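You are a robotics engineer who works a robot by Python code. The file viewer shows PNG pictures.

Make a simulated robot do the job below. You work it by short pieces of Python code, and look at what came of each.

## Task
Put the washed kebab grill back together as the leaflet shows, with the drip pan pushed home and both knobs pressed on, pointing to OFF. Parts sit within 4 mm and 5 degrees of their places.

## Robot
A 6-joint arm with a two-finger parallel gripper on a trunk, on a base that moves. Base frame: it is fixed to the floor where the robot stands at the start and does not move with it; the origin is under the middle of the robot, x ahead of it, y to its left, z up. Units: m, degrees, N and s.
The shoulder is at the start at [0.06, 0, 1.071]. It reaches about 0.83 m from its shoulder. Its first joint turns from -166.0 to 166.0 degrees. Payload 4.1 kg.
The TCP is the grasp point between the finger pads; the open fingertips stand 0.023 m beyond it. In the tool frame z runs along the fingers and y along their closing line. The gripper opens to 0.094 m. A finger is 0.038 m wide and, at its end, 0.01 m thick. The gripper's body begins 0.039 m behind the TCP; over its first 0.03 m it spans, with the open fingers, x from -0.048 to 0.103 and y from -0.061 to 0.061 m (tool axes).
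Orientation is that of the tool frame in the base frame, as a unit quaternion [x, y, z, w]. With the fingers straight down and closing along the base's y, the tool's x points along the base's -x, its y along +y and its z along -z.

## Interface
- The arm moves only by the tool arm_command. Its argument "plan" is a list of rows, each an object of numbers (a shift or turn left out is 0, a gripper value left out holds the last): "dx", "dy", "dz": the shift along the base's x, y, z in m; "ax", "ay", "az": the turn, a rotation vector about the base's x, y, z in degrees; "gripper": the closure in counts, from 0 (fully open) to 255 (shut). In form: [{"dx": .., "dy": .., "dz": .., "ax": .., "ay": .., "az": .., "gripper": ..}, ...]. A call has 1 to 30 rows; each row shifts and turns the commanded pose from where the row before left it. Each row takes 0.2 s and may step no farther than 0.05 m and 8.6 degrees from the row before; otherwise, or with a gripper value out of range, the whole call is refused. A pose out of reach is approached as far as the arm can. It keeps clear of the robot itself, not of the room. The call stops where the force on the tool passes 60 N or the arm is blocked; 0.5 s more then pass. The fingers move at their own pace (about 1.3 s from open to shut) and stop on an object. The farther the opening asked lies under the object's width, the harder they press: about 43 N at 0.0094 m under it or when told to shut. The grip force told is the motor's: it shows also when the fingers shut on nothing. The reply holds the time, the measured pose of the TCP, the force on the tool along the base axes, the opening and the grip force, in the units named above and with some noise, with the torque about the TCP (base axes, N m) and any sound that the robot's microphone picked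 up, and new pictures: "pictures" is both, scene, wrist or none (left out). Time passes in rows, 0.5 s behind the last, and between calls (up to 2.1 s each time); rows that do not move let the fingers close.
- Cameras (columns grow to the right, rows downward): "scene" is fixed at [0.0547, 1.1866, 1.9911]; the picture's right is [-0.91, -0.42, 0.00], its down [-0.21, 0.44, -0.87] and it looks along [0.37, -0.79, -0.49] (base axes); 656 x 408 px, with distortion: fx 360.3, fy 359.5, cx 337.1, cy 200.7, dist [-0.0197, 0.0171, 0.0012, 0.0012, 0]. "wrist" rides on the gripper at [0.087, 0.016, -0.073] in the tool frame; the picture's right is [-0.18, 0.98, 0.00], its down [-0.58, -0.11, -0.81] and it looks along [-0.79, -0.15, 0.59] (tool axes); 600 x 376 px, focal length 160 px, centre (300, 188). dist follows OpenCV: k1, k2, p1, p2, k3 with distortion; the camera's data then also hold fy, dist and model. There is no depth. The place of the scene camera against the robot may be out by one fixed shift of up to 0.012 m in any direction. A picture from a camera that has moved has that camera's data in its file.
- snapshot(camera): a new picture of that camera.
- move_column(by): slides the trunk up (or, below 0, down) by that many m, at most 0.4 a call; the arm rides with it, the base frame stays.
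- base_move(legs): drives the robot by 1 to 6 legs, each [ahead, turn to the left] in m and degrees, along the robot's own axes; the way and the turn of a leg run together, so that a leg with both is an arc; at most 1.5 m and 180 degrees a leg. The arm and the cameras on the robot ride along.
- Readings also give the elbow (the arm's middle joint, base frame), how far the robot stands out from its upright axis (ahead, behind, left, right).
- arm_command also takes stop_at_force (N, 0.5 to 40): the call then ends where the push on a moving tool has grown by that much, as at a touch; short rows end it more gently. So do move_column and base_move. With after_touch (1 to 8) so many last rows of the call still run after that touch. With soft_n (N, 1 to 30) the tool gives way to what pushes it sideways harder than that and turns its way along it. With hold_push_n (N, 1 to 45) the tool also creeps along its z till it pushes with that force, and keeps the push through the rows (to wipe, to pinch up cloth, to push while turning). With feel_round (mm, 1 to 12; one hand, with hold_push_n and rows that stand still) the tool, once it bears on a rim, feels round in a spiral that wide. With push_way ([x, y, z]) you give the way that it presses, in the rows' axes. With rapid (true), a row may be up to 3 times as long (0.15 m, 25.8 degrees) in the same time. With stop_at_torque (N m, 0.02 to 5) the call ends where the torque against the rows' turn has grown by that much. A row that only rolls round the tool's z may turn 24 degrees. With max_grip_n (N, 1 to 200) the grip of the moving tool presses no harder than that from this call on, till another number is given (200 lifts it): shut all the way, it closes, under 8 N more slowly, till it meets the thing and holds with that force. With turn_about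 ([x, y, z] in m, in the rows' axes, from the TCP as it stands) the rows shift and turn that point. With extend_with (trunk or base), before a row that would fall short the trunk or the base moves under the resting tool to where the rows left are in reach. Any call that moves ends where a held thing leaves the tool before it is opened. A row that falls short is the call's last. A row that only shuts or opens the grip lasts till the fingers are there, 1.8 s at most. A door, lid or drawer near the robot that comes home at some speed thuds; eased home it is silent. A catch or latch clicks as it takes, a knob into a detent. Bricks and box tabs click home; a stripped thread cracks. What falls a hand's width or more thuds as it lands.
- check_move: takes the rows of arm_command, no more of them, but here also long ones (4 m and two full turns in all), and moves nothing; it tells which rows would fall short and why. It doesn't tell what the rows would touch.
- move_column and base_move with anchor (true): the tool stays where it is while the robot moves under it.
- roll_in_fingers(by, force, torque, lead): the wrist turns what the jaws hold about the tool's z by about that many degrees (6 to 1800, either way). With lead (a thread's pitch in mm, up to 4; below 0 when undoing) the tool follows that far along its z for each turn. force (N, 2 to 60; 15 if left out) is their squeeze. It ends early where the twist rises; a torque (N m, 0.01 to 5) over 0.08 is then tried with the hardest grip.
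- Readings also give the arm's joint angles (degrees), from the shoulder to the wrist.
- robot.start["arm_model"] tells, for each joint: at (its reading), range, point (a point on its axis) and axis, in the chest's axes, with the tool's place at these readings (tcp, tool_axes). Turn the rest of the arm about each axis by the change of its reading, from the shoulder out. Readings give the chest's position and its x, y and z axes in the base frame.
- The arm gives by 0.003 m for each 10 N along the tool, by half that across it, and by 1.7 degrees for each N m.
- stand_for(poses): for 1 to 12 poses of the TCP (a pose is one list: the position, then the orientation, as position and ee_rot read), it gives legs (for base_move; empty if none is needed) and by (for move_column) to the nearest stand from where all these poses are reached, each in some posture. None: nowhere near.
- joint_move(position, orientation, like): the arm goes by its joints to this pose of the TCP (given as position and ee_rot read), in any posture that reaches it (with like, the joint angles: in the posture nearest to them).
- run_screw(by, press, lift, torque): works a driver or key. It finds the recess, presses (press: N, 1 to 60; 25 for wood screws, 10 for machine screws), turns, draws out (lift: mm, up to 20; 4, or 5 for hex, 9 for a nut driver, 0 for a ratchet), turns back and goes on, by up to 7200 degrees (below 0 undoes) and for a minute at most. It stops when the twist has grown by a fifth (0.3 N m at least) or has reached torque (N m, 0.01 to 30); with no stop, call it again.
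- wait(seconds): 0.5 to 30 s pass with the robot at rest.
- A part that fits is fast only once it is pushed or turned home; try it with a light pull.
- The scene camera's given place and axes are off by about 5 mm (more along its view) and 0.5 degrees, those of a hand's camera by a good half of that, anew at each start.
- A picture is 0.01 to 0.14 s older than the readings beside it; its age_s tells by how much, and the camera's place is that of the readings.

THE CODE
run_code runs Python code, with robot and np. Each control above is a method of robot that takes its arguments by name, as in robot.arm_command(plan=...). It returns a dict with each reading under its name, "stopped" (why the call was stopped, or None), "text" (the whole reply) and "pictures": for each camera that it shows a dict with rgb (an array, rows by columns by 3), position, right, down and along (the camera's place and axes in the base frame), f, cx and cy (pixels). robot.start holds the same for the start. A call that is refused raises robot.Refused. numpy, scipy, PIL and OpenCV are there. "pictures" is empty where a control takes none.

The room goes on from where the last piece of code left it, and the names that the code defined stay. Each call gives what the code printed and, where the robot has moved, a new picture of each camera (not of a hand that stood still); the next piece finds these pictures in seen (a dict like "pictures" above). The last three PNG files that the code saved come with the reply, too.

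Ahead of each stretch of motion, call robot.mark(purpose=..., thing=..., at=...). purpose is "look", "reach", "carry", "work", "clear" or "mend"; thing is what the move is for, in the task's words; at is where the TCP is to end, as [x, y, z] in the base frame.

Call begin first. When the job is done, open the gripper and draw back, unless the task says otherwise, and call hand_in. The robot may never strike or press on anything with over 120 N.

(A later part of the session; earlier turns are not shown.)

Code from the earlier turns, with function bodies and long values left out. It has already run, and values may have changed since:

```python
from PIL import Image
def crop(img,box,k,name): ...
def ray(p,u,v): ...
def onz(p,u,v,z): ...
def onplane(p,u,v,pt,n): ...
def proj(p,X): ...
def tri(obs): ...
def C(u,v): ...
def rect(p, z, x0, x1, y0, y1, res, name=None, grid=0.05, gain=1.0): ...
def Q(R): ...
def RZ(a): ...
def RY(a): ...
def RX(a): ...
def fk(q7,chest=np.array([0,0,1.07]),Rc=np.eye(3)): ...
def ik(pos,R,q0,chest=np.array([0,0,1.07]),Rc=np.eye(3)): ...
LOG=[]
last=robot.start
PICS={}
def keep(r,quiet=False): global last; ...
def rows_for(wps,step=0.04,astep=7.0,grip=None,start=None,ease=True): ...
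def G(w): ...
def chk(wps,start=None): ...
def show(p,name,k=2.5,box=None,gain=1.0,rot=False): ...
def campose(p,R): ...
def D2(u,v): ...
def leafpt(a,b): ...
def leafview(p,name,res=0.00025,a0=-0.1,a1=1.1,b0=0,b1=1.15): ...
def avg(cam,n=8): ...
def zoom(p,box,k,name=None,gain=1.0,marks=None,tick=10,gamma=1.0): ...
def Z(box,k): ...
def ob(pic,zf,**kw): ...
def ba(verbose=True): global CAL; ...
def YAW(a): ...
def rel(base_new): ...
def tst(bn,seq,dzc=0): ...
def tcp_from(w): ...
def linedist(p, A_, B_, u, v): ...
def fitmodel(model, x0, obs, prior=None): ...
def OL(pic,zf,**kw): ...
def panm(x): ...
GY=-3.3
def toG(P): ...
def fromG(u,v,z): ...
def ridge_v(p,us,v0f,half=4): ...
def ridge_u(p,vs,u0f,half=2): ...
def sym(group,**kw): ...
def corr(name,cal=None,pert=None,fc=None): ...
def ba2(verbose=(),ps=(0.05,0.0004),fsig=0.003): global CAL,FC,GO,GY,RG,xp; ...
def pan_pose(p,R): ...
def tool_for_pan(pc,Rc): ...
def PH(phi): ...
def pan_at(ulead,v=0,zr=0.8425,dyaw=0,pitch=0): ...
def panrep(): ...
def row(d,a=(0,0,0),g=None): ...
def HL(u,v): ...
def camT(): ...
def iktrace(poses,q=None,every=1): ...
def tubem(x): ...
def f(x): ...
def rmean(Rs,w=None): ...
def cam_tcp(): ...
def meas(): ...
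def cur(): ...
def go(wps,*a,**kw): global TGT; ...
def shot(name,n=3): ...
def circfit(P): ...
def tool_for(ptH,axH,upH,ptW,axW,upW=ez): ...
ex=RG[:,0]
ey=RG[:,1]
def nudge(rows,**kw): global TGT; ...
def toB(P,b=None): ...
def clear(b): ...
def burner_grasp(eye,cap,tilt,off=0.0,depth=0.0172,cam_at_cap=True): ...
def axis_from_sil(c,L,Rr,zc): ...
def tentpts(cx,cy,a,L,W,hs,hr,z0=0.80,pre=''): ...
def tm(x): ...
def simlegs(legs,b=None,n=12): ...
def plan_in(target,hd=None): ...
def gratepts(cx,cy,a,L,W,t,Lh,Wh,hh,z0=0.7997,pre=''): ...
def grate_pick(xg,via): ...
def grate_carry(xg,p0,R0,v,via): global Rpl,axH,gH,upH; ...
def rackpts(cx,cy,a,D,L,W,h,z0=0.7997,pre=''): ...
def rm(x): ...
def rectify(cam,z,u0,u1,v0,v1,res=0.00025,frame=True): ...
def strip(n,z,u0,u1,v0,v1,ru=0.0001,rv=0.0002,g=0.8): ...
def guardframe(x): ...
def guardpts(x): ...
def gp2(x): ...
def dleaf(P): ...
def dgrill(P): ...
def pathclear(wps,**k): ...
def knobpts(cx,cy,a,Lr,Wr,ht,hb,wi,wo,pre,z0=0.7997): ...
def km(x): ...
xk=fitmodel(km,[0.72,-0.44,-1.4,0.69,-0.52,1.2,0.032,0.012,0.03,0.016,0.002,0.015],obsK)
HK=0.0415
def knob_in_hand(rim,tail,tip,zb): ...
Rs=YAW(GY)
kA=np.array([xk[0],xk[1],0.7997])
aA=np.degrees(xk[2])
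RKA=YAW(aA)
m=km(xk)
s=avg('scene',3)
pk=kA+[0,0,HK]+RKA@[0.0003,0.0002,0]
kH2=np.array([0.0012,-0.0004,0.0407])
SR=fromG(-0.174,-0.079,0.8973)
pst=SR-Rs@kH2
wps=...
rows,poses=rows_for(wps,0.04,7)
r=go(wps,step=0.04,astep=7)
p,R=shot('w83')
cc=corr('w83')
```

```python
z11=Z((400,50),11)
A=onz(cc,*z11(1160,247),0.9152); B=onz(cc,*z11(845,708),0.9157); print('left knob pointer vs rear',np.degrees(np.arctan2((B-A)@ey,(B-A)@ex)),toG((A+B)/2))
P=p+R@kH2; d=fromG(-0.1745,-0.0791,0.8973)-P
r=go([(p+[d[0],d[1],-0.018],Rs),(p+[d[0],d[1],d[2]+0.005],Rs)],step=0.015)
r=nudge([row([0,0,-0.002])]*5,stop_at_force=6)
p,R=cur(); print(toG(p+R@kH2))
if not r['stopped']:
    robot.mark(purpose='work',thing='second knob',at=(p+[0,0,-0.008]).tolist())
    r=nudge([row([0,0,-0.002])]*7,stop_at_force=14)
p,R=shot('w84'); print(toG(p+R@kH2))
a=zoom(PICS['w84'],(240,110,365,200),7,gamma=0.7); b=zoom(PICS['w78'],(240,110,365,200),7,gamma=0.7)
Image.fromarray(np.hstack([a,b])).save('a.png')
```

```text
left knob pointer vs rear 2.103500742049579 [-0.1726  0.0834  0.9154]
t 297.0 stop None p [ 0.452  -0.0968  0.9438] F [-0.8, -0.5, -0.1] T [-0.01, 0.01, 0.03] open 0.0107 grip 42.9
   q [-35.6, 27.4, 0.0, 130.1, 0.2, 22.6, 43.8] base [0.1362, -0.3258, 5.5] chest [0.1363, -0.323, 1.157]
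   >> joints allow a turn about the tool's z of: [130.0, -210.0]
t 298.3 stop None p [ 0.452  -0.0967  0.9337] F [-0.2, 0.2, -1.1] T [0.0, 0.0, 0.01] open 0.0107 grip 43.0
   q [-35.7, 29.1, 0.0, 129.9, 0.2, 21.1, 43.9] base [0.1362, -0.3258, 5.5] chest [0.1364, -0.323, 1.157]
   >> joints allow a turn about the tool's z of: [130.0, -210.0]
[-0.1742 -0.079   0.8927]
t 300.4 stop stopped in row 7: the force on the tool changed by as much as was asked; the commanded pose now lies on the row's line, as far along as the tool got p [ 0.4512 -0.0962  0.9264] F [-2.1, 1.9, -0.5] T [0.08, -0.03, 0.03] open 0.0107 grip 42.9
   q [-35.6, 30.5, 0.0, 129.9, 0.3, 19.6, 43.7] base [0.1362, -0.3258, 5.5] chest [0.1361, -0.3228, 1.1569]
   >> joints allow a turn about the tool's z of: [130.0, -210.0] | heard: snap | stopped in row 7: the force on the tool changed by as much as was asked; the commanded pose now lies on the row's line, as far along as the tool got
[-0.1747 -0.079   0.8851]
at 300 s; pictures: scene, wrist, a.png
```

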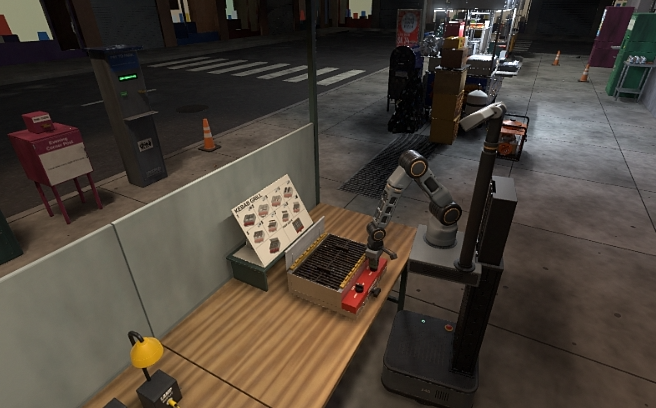

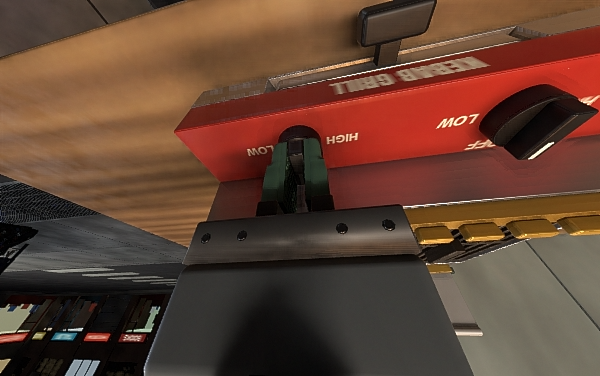

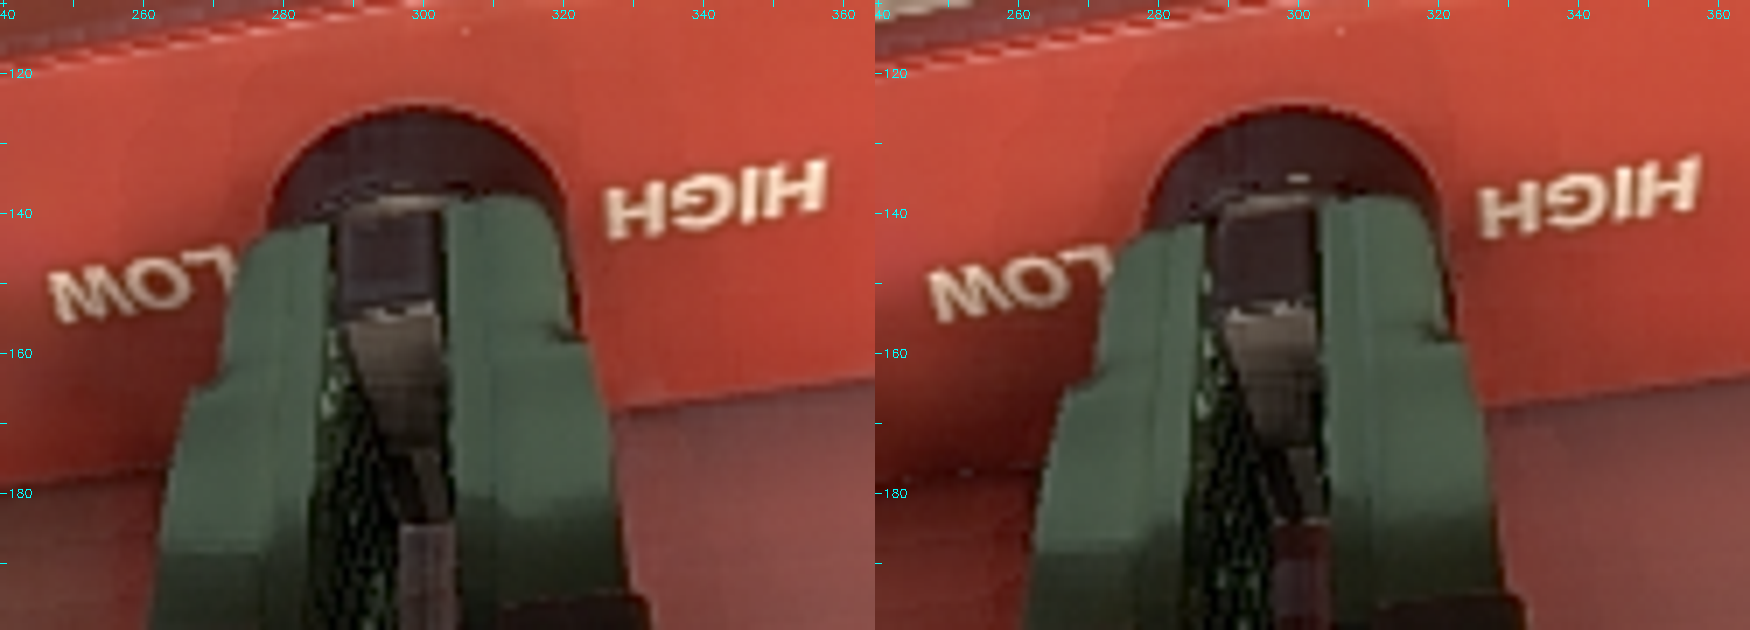

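```python
z0=last['position'][2]
r=nudge([row([0,0,0.001])]*3+[row([0,0,0])]*2)
held = r['contact_force'][2]<-2.5 and r['position'][2]-z0<0.001
print('held',held)
if held:
    p,R=cur()
    pend=p+[-0.015,0,0.17]
    robot.mark(purpose='clear',thing='second knob',at=pend.tolist())
    r=nudge([row([0,0,-0.0015],g=G(0.045)),row([0,0,0]),row([0,0,0])])
    p,R=cur()
    r=go([(p+[0,0,0.05],R),(pend,R)],step=0.04,grip=G(0.06))
    p,R=shot('w85')
    zoom(PICS['w85'],(180,0,600,240),4,'a.png',gamma=0.7)
    s=avg('scene',5); PICS['s_end']=s; zoom(s,(270,200,400,325),10,'b.png',gamma=0.8)
```

```text
t 301.5 stop None p [ 0.4512 -0.0962  0.9264] F [-2.9, -0.5, -8.2] T [0.14, -0.25, -0.03] open 0.0107 grip 43.2
   q [-35.7, 30.5, 0.0, 129.9, 0.1, 19.6, 43.9] base [0.1361, -0.3258, 5.5] chest [0.1364, -0.3229, 1.1569]
   >> mean force: [-2.81, -0.95, -8.51] | joints allow a turn about the tool's z of: [130.0, -210.0]
held True
t 302.4 stop None p [ 0.4513 -0.0973  0.927 ] F [0.1, -0.5, 0.3] T [0.02, 0.03, -0.01] open 0.0448 grip 0.0
   q [-35.6, 30.3, 0.0, 129.7, 0.1, 19.9, 43.9] base [0.1362, -0.3258, 5.5] chest [0.1363, -0.323, 1.157]
   >> mean force: [0.12, -0.34, 0.09] | joints allow a turn about the tool's z of: [130.0, -210.0] | heard: pop
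t 304.1 stop None p [ 0.4356 -0.0954  1.0991] F [0.5, 0.4, 1.0] T [0.01, 0.03, -0.01] open 0.0594 grip 0.1
   q [-37.7, 2.1, 0.0, 128.6, 0.0, 49.3, 46.0] base [0.1362, -0.3258, 5.5] chest [0.1364, -0.323, 1.157]
   >> joints allow a turn about the tool's z of: [120.0, -210.0]
at 304 s; pictures: scene, wrist, a.png, b.png
```

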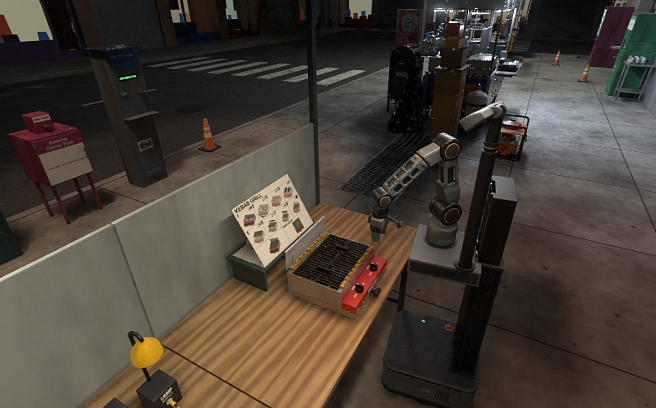

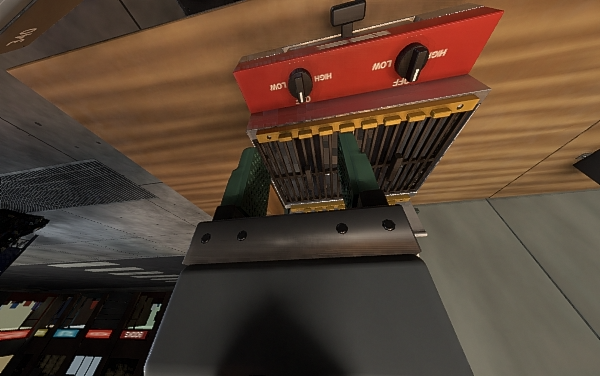

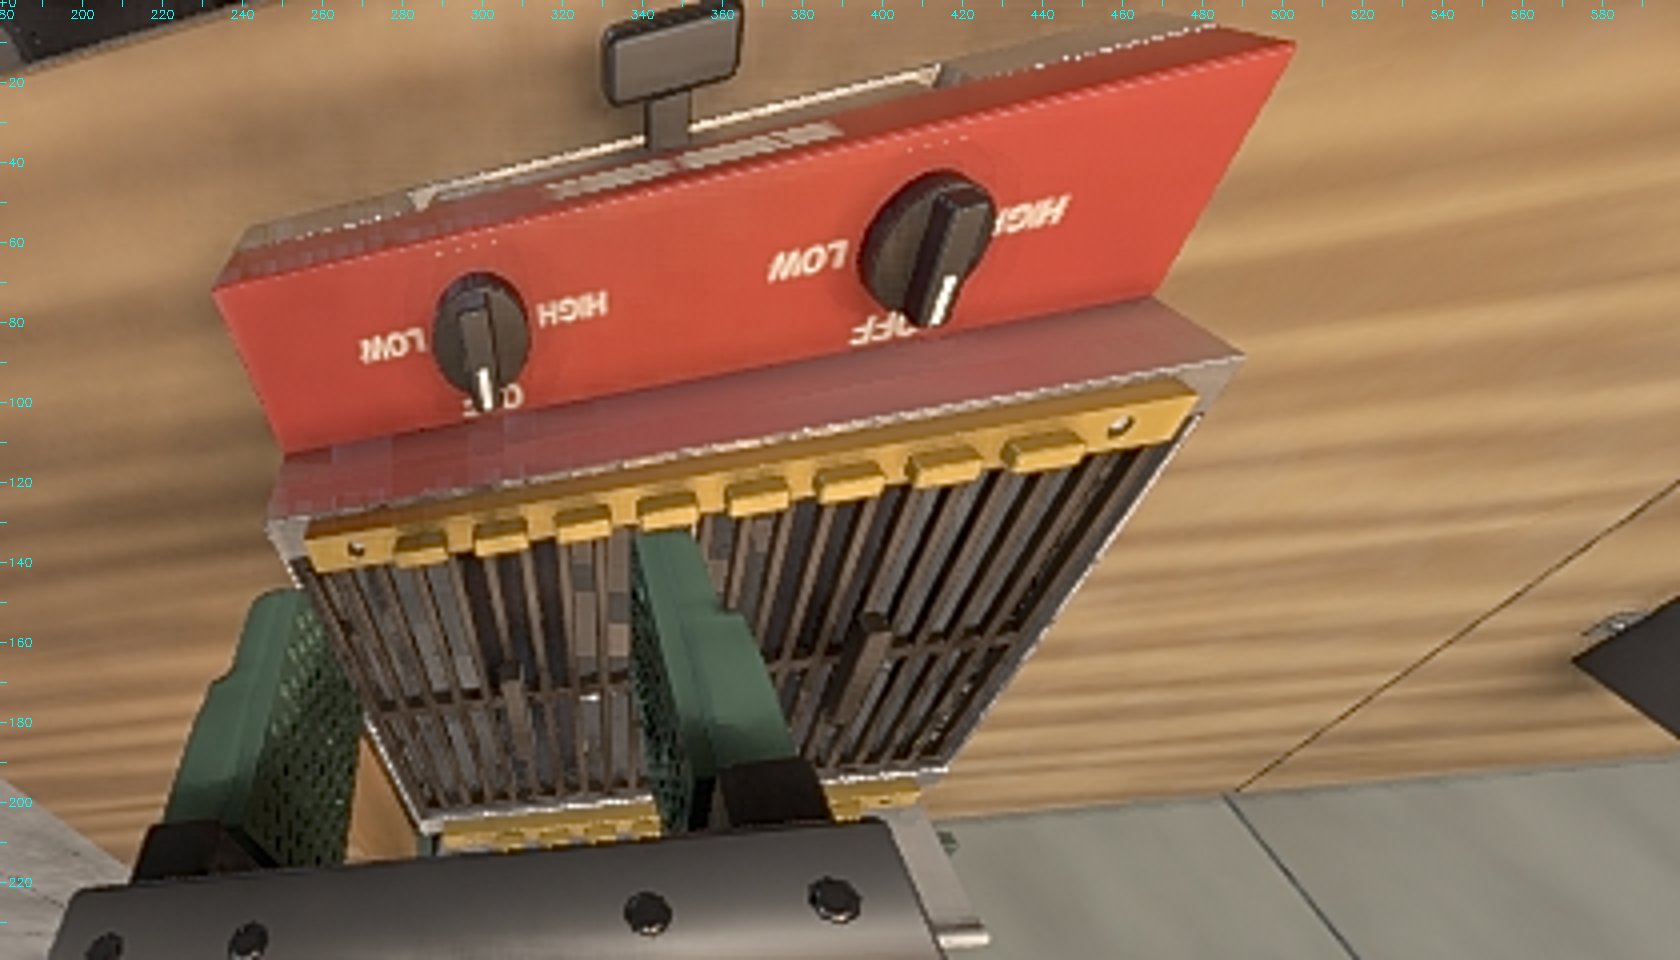

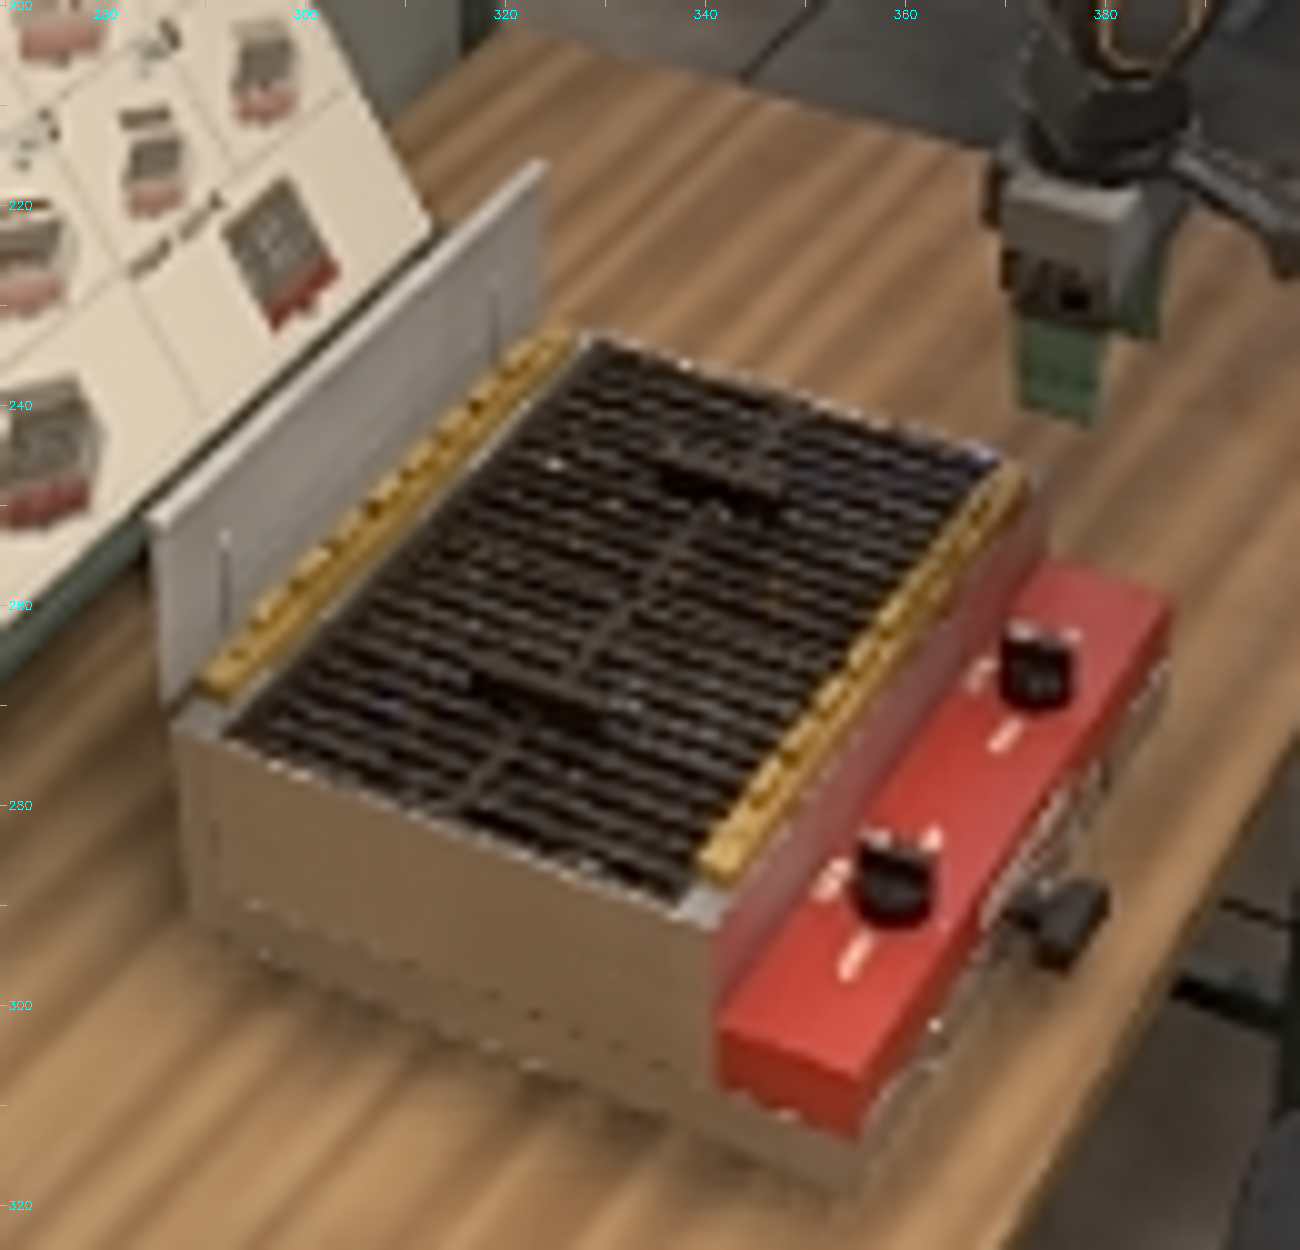

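```python
for r_ in LOG:
    h=[l for l in r_['text'].split('\n') if 'heard' in l]
    if h: print(r_.get('clock'),h,r_['position'])
cc=corr('w85')
def kmarks(v,zb):
    m=knobpts(*fromG(-0.1735,v,0)[:2],np.radians(GY),*xk[6:],'K',z0=zb); return [m[k] for k in ('KpL','KpR','KtL','KtR','Kwo','Kwi')]
a=zoom(PICS['w85'],(265,58,340,110),12,gamma=0.6,marks=proj(cc,kmarks(-0.079,0.8853)))
b=zoom(PICS['w85'],(370,35,445,87),12,gamma=0.6,marks=proj(cc,kmarks(0.081,0.8853)))
Image.fromarray(np.hstack([a,b])).save('a.png')
```

```text
281.9 ['heard: snap'] [0.4599, 0.0629, 0.9269]
300.4 ['heard: snap'] [0.4512, -0.0962, 0.9264]
302.4 ['heard: pop'] [0.4513, -0.0973, 0.927]
at 304 s; pictures: a.png
```

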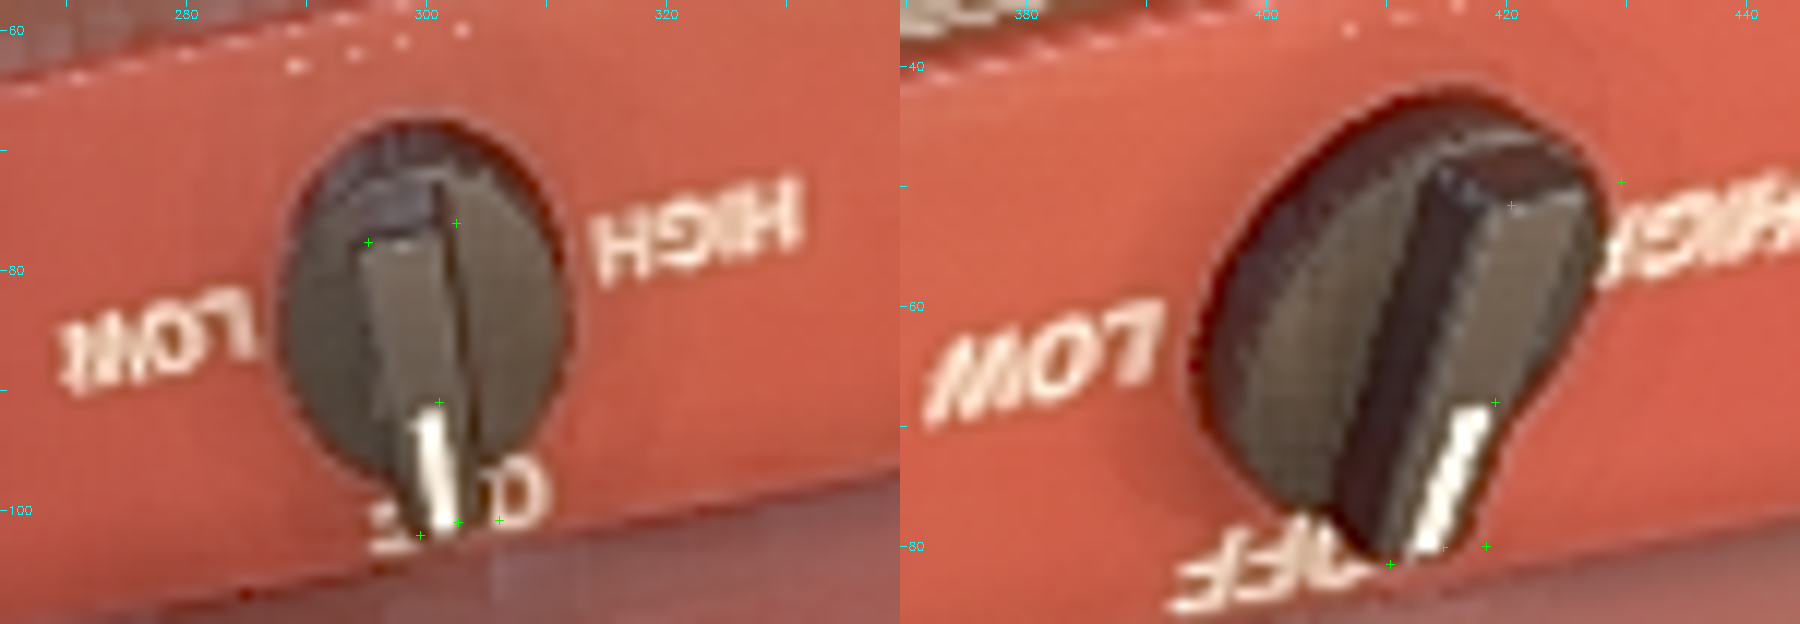

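```python
pk=np.array([0.4512,-0.0965,0.9285])
robot.mark(purpose='mend',thing='second knob',at=(pk-[0,0,0.002]).tolist())
r=go([(pk+[0,0,0.06],Rs),(pk+[0,0,0.012],Rs)],step=0.035,grip=G(0.034))
r=go([(pk,Rs)],step=0.004,stop_at_force=4)
p,R=shot('w86')
a=zoom(PICS['w86'],(240,110,365,200),7,gamma=0.7); b=zoom(PICS['w84'],(240,110,365,200),7,gamma=0.7)
Image.fromarray(np.hstack([a,b])).save('a.png'); print(p)
```

```text
t 305.7 stop None p [ 0.4501 -0.0971  0.9415] F [-0.3, -0.9, 0.1] T [0.01, 0.03, -0.01] open 0.0338 grip 0.1
   q [-35.7, 27.7, 0.0, 130.4, 0.0, 21.8, 44.1] base [0.1361, -0.3258, 5.5] chest [0.1363, -0.3231, 1.157]
   >> joints allow a turn about the tool's z of: [130.0, -210.0]
t 306.8 stop None p [ 0.4512 -0.0965  0.9285] F [-0.5, -0.6, -0.5] T [0.02, -0.02, 0.0] open 0.0338 grip 0.0
   q [-35.8, 29.9, 0.0, 129.9, 0.0, 20.2, 44.1] base [0.1362, -0.3258, 5.5] chest [0.1363, -0.3231, 1.157]
   >> joints allow a turn about the tool's z of: [130.0, -210.0]
[ 0.451  -0.0966  0.9284]
at 307 s; pictures: scene, wrist, a.png
```

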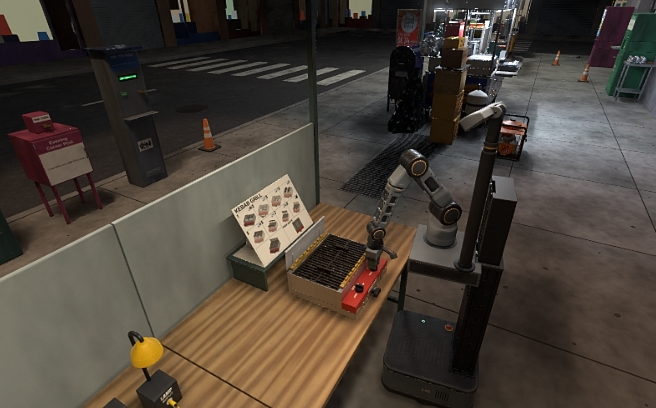

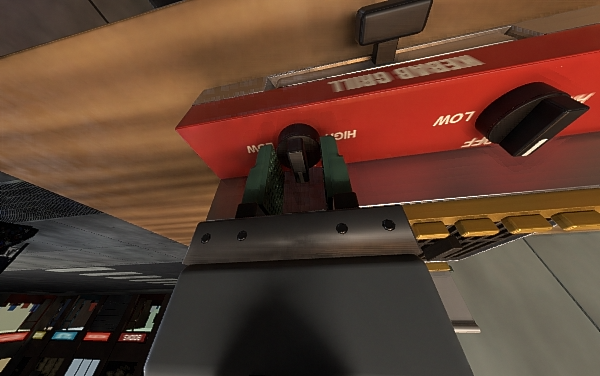

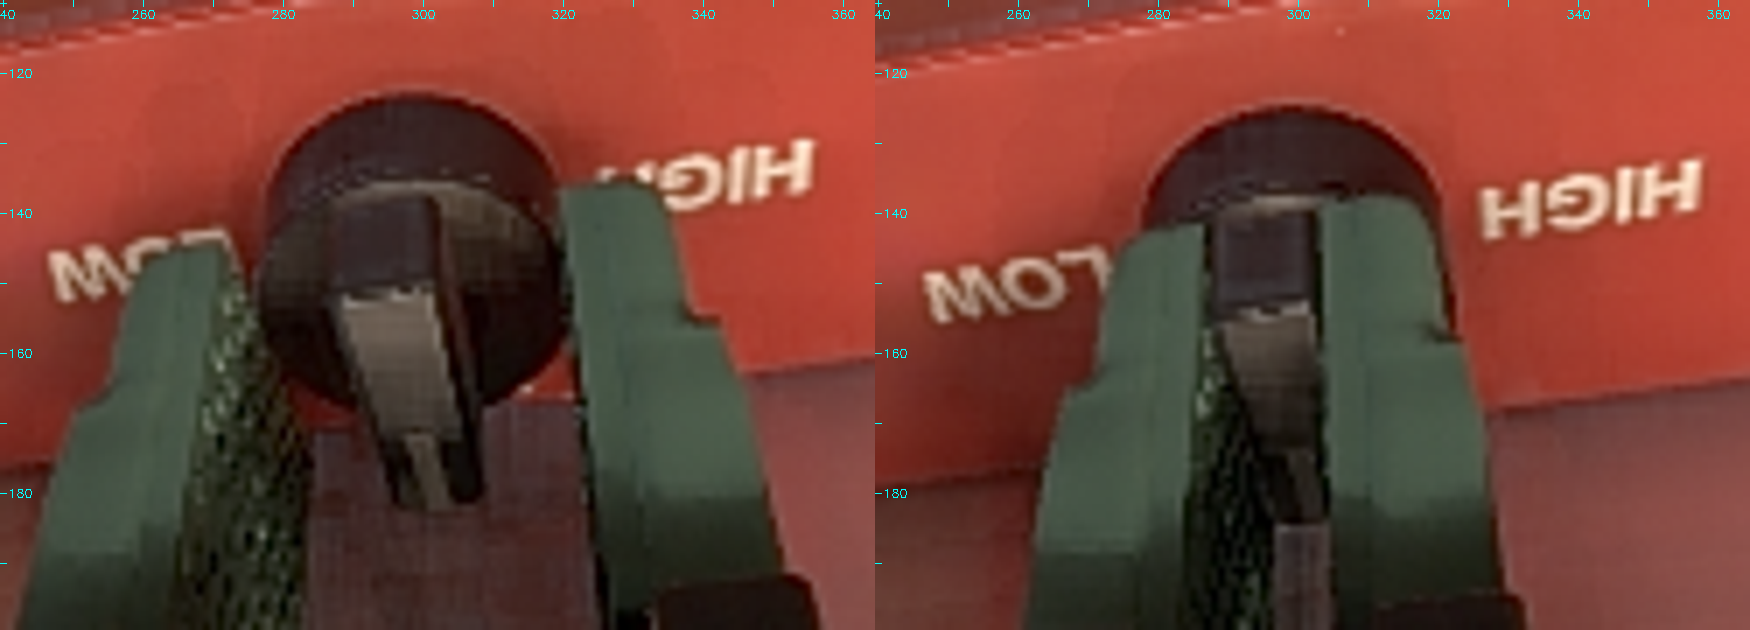

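```python
r=nudge([row([0,0,0],g=255)])
r=nudge([row([0,0,-0.0015])]*6,stop_at_force=14)
p,R=shot('w87'); print(p,np.degrees(np.arctan2(-R[1,0],-R[0,0])))
a=zoom(PICS['w87'],(240,110,365,200),7,gamma=0.7)
Image.fromarray(np.hstack([a,b])).save('a.png')
```

```text
t 307.8 stop None p [ 0.4512 -0.0966  0.9285] F [-0.3, -0.3, 0.0] T [0.0, 0.0, -0.02] open 0.0108 grip 43.1
   q [-35.8, 30.0, 0.0, 129.8, -0.1, 20.2, 44.2] base [0.1362, -0.3258, 5.5] chest [0.1363, -0.3231, 1.157]
   >> mean force: [0.11, -0.21, 0.16] | joints allow a turn about the tool's z of: [130.0, -210.0]
t 309.3 stop stopped in row 5: the force on the tool changed by as much as was asked; the commanded pose now lies on the row's line, as far along as the tool got p [ 0.4507 -0.0972  0.9282] F [-1.6, -2.1, 0.8] T [0.1, -0.03, 0.03] open 0.0108 grip 43.3
   q [-35.6, 30.1, 0.0, 129.9, 0.3, 19.9, 43.7] base [0.1361, -0.3258, 5.5] chest [0.1361, -0.3232, 1.1569]
   >> joints allow a turn about the tool's z of: [130.0, -210.0] | heard: snap | stopped in row 5: the force on the tool changed by as much as was asked; the commanded pose now lies on the row's line, as far along as the tool got
[ 0.4505 -0.0973  0.9287] -3.1774339698784706
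at 309 s; pictures: scene, wrist, a.png
```

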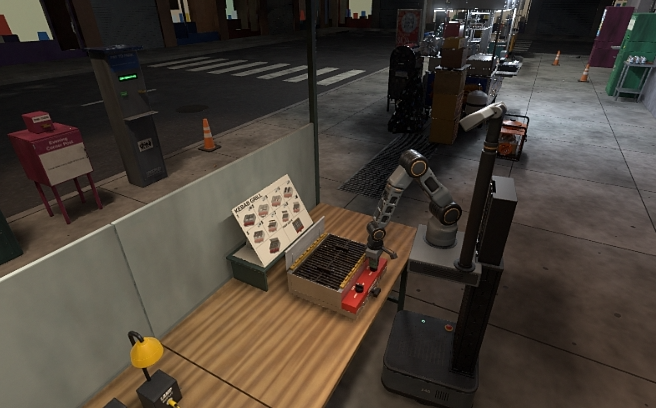

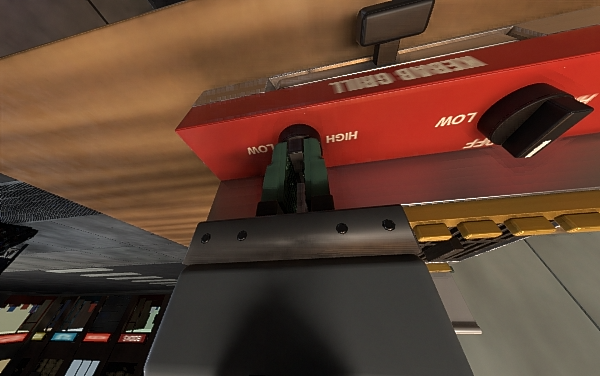

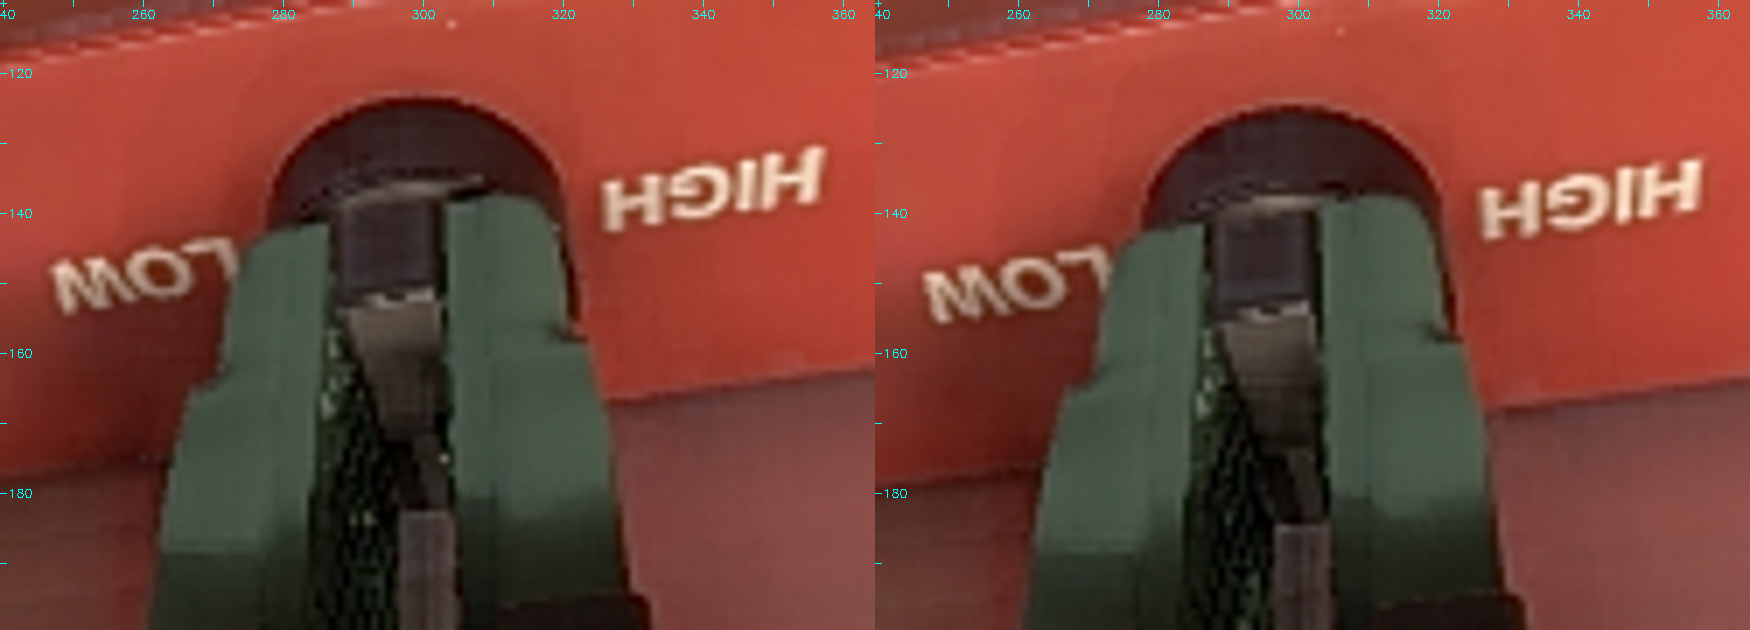

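```python
p,R=cur()
pend=p+[-0.015,0,0.17]
robot.mark(purpose='clear',thing='second knob',at=pend.tolist())
r=nudge([row([0,0,0],g=G(0.045))])
p,R=cur()
r=go([(p+[0,0,0.05],R),(pend,R)],step=0.04,grip=0)
p,R=shot('w88'); cc=corr('w88')
zoom(PICS['w88'],(180,0,600,240),4,'a.png',gamma=0.7)
a=zoom(PICS['w88'],(265,58,340,110),12,gamma=0.6); b=zoom(PICS['w88'],(370,35,445,87),12,gamma=0.6)
Image.fromarray(np.hstack([a,b])).save('b.png')
s=avg('scene',5); PICS['s_end']=s; zoom(s,(60,150,520,408),4,'c.png',gamma=0.8)
print([(r_.get('clock'),[l for l in r_['text'].split('\n') if 'heard' in l]) for r_ in LOG if 'heard' in r_['text']])
```

```text
t 310.5 stop None p [ 0.452  -0.0966  0.9271] F [0.0, 0.4, 0.2] T [-0.01, 0.0, 0.0] open 0.045 grip 0.1
   q [-35.6, 30.3, 0.0, 129.7, 0.3, 20.0, 43.7] base [0.1362, -0.3258, 5.5] chest [0.1363, -0.3231, 1.157]
   >> mean force: [-0.98, -0.61, 0.49] | joints allow a turn about the tool's z of: [130.0, -210.0]
t 312.2 stop None p [ 0.4378 -0.0964  1.0987] F [0.5, 0.3, 0.1] T [-0.02, -0.01, 0.02] open 0.0941 grip 0.0
   q [-37.3, 2.1, 0.0, 128.6, 0.1, 49.1, 45.6] base [0.1362, -0.3258, 5.5] chest [0.1364, -0.3229, 1.157]
   >> joints allow a turn about the tool's z of: [120.0, -210.0]
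[(281.9, ['heard: snap']), (300.4, ['heard: snap']), (302.4, ['heard: pop']), (309.3, ['heard: snap'])]
at 312 s; pictures: scene, wrist, a.png, b.png, c.png
```

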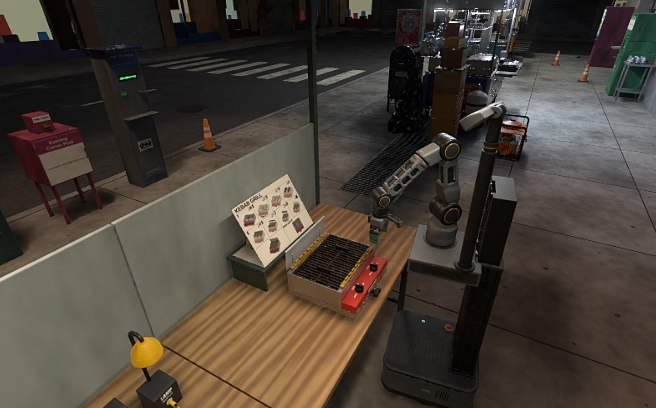

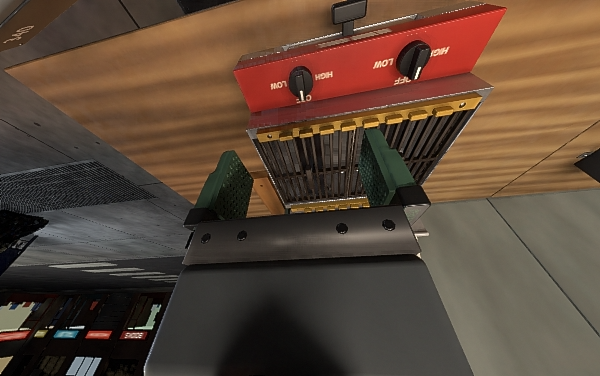

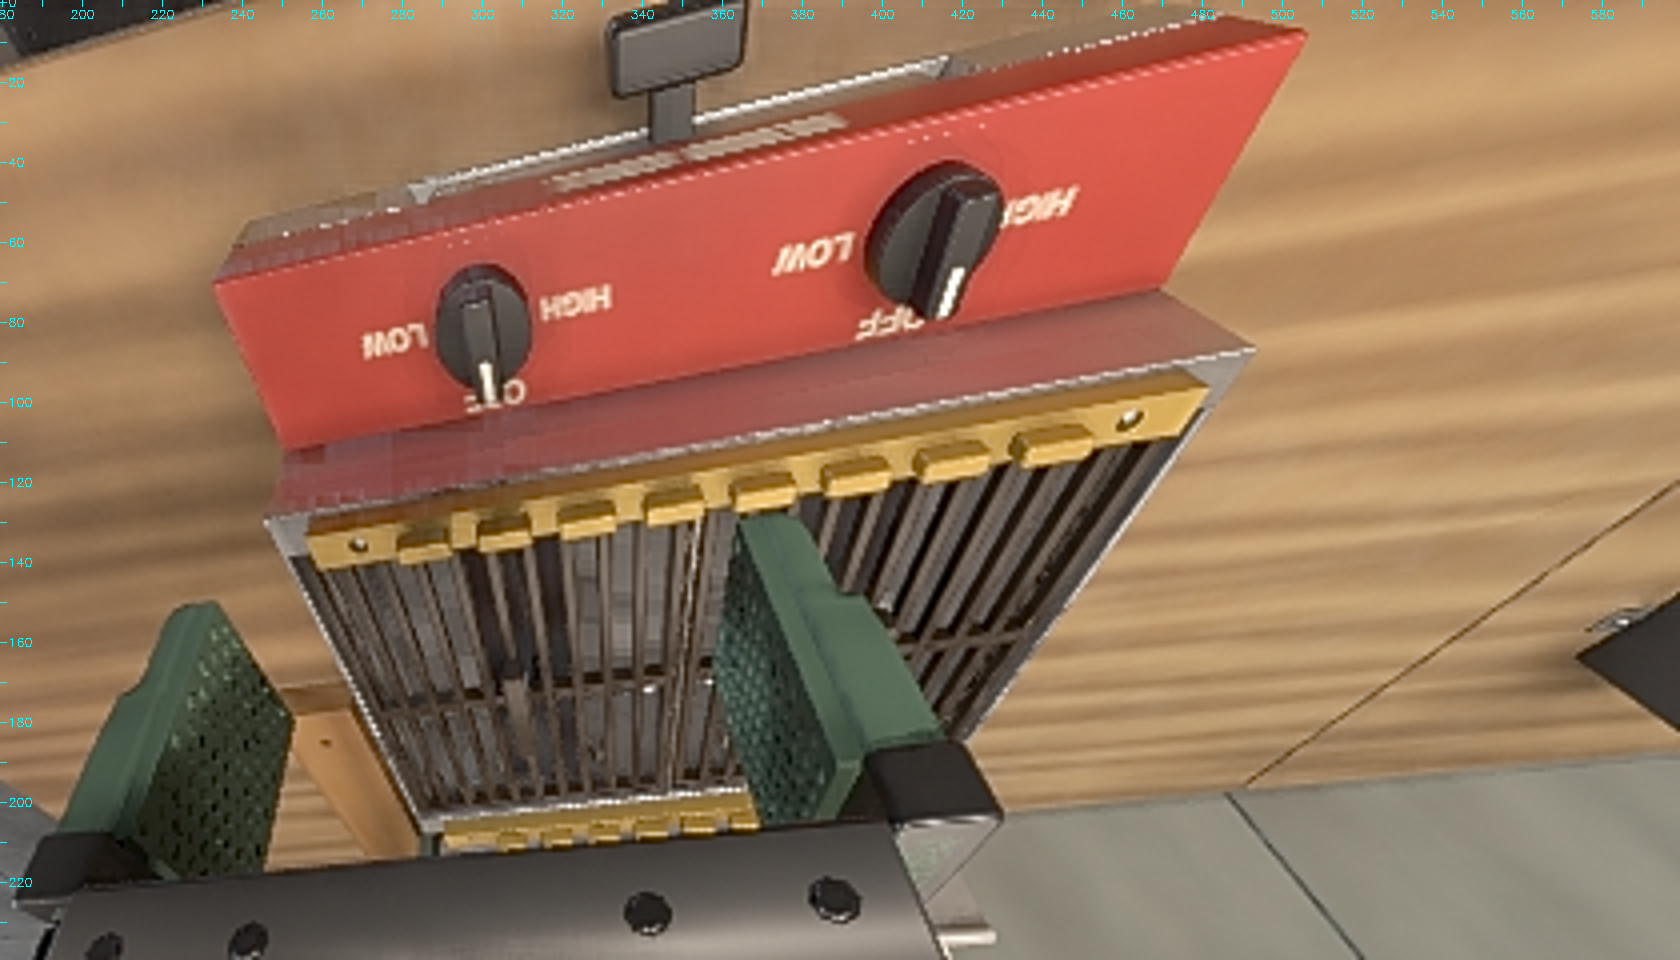

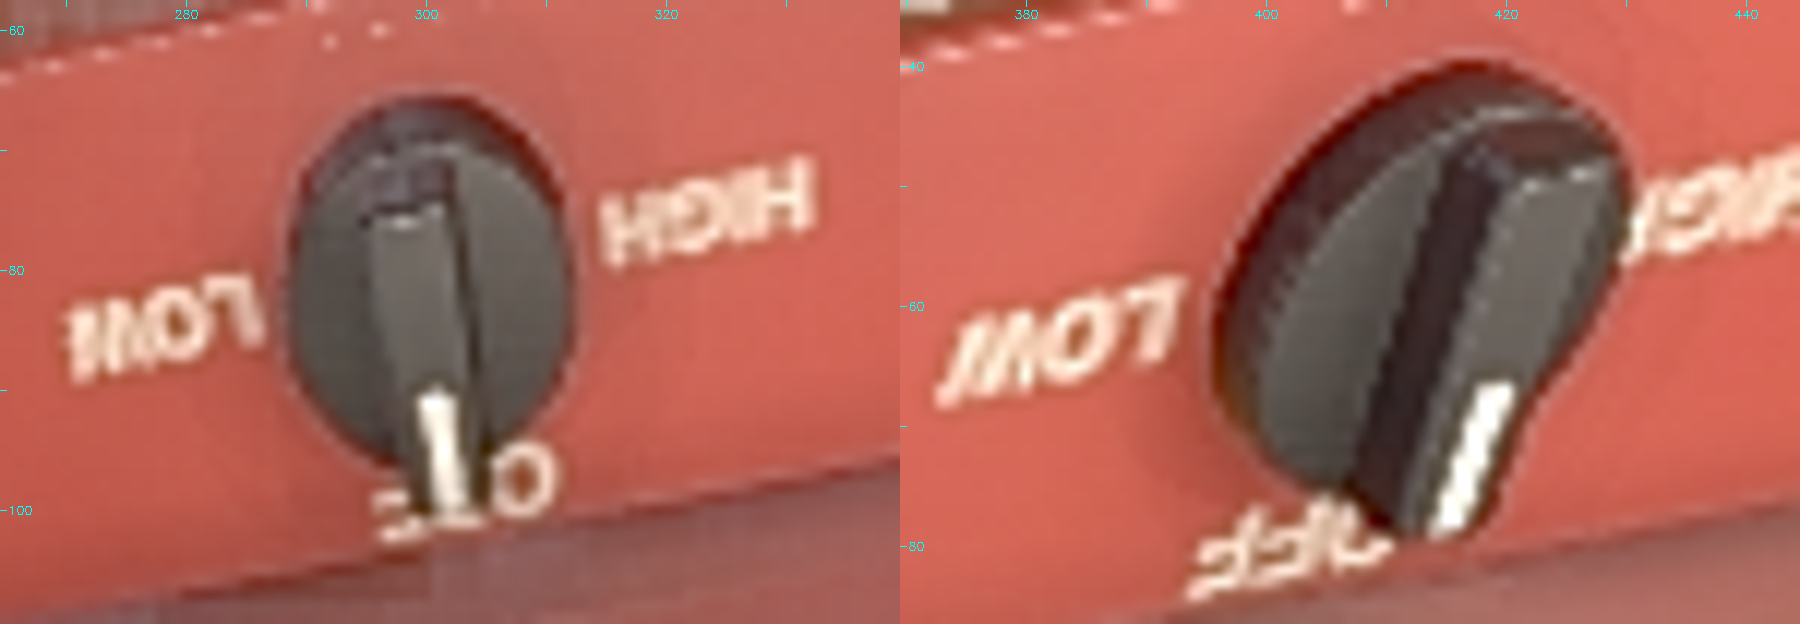

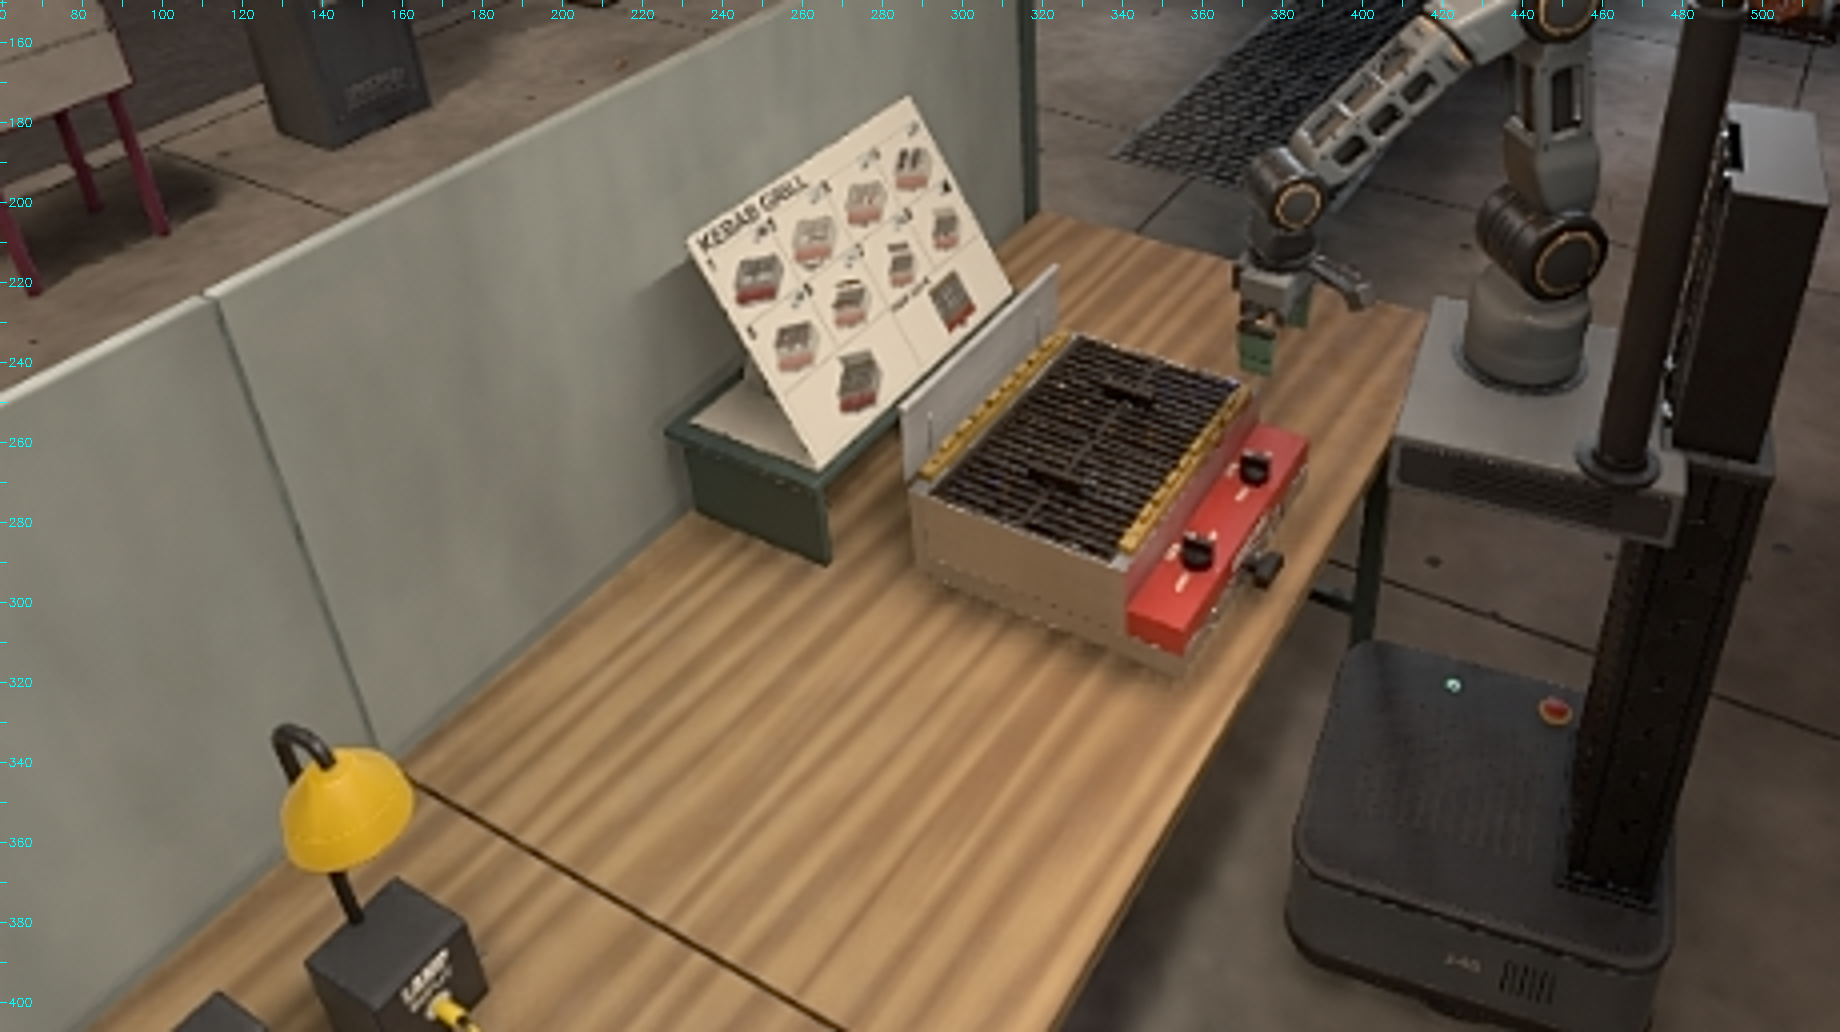

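```python
zl=Z((265,58),12); zr=Z((370,35),12)
for nm,zf,t,f in (('right',zl,(408,216),(450,516)),('left',zr,(1560-900,177),(1448-900,534))):
    A=onz(cc,*zf(*t),0.9152); B=onz(cc,*zf(*f),0.9155); print(nm,np.degrees(np.arctan2((B-A)@ey,(B-A)@ex)).round(1),toG((A+B)/2).round(4))
gm=[fromG(0.1467+du,v,z) for v in (-0.17,0.17) for du,z in ((0,0.936),(0,1.036))]
sc=corr('s_end')
a=zoom(PICS['s_end'],(275,205,335,280),12,gamma=0.8,marks=proj(sc,gm))
# same view while the hand still held the guard upright
b=zoom(PICS['w84'],(420,270,495,345),12,gamma=0.8,marks=proj(corr('w84'),gm+[fromG(0.1467+du,0.17,1.036) for du in (-0.006,0.006)]))
Image.fromarray(np.hstack([a,b])).save('a.png')
zoom(PICS['w74'],(410,190,600,350),9,'b.png',gamma=0.7,marks=proj(corr('w74'),gm+[fromG(0.1467,-0.17,z) for z in (0.96,0.98,1.0,1.02)]))
im=strip('w88',0.822,-0.26,-0.17,-0.13,0.13,ru=0.0002,rv=0.0003)[0]; Image.fromarray(im).save('c.png')
```

```text
right -1.4 [-0.1746 -0.0799  0.9154]
left 2.3 [-0.1745  0.0806  0.9154]
at 312 s; pictures: a.png, b.png, c.png
```

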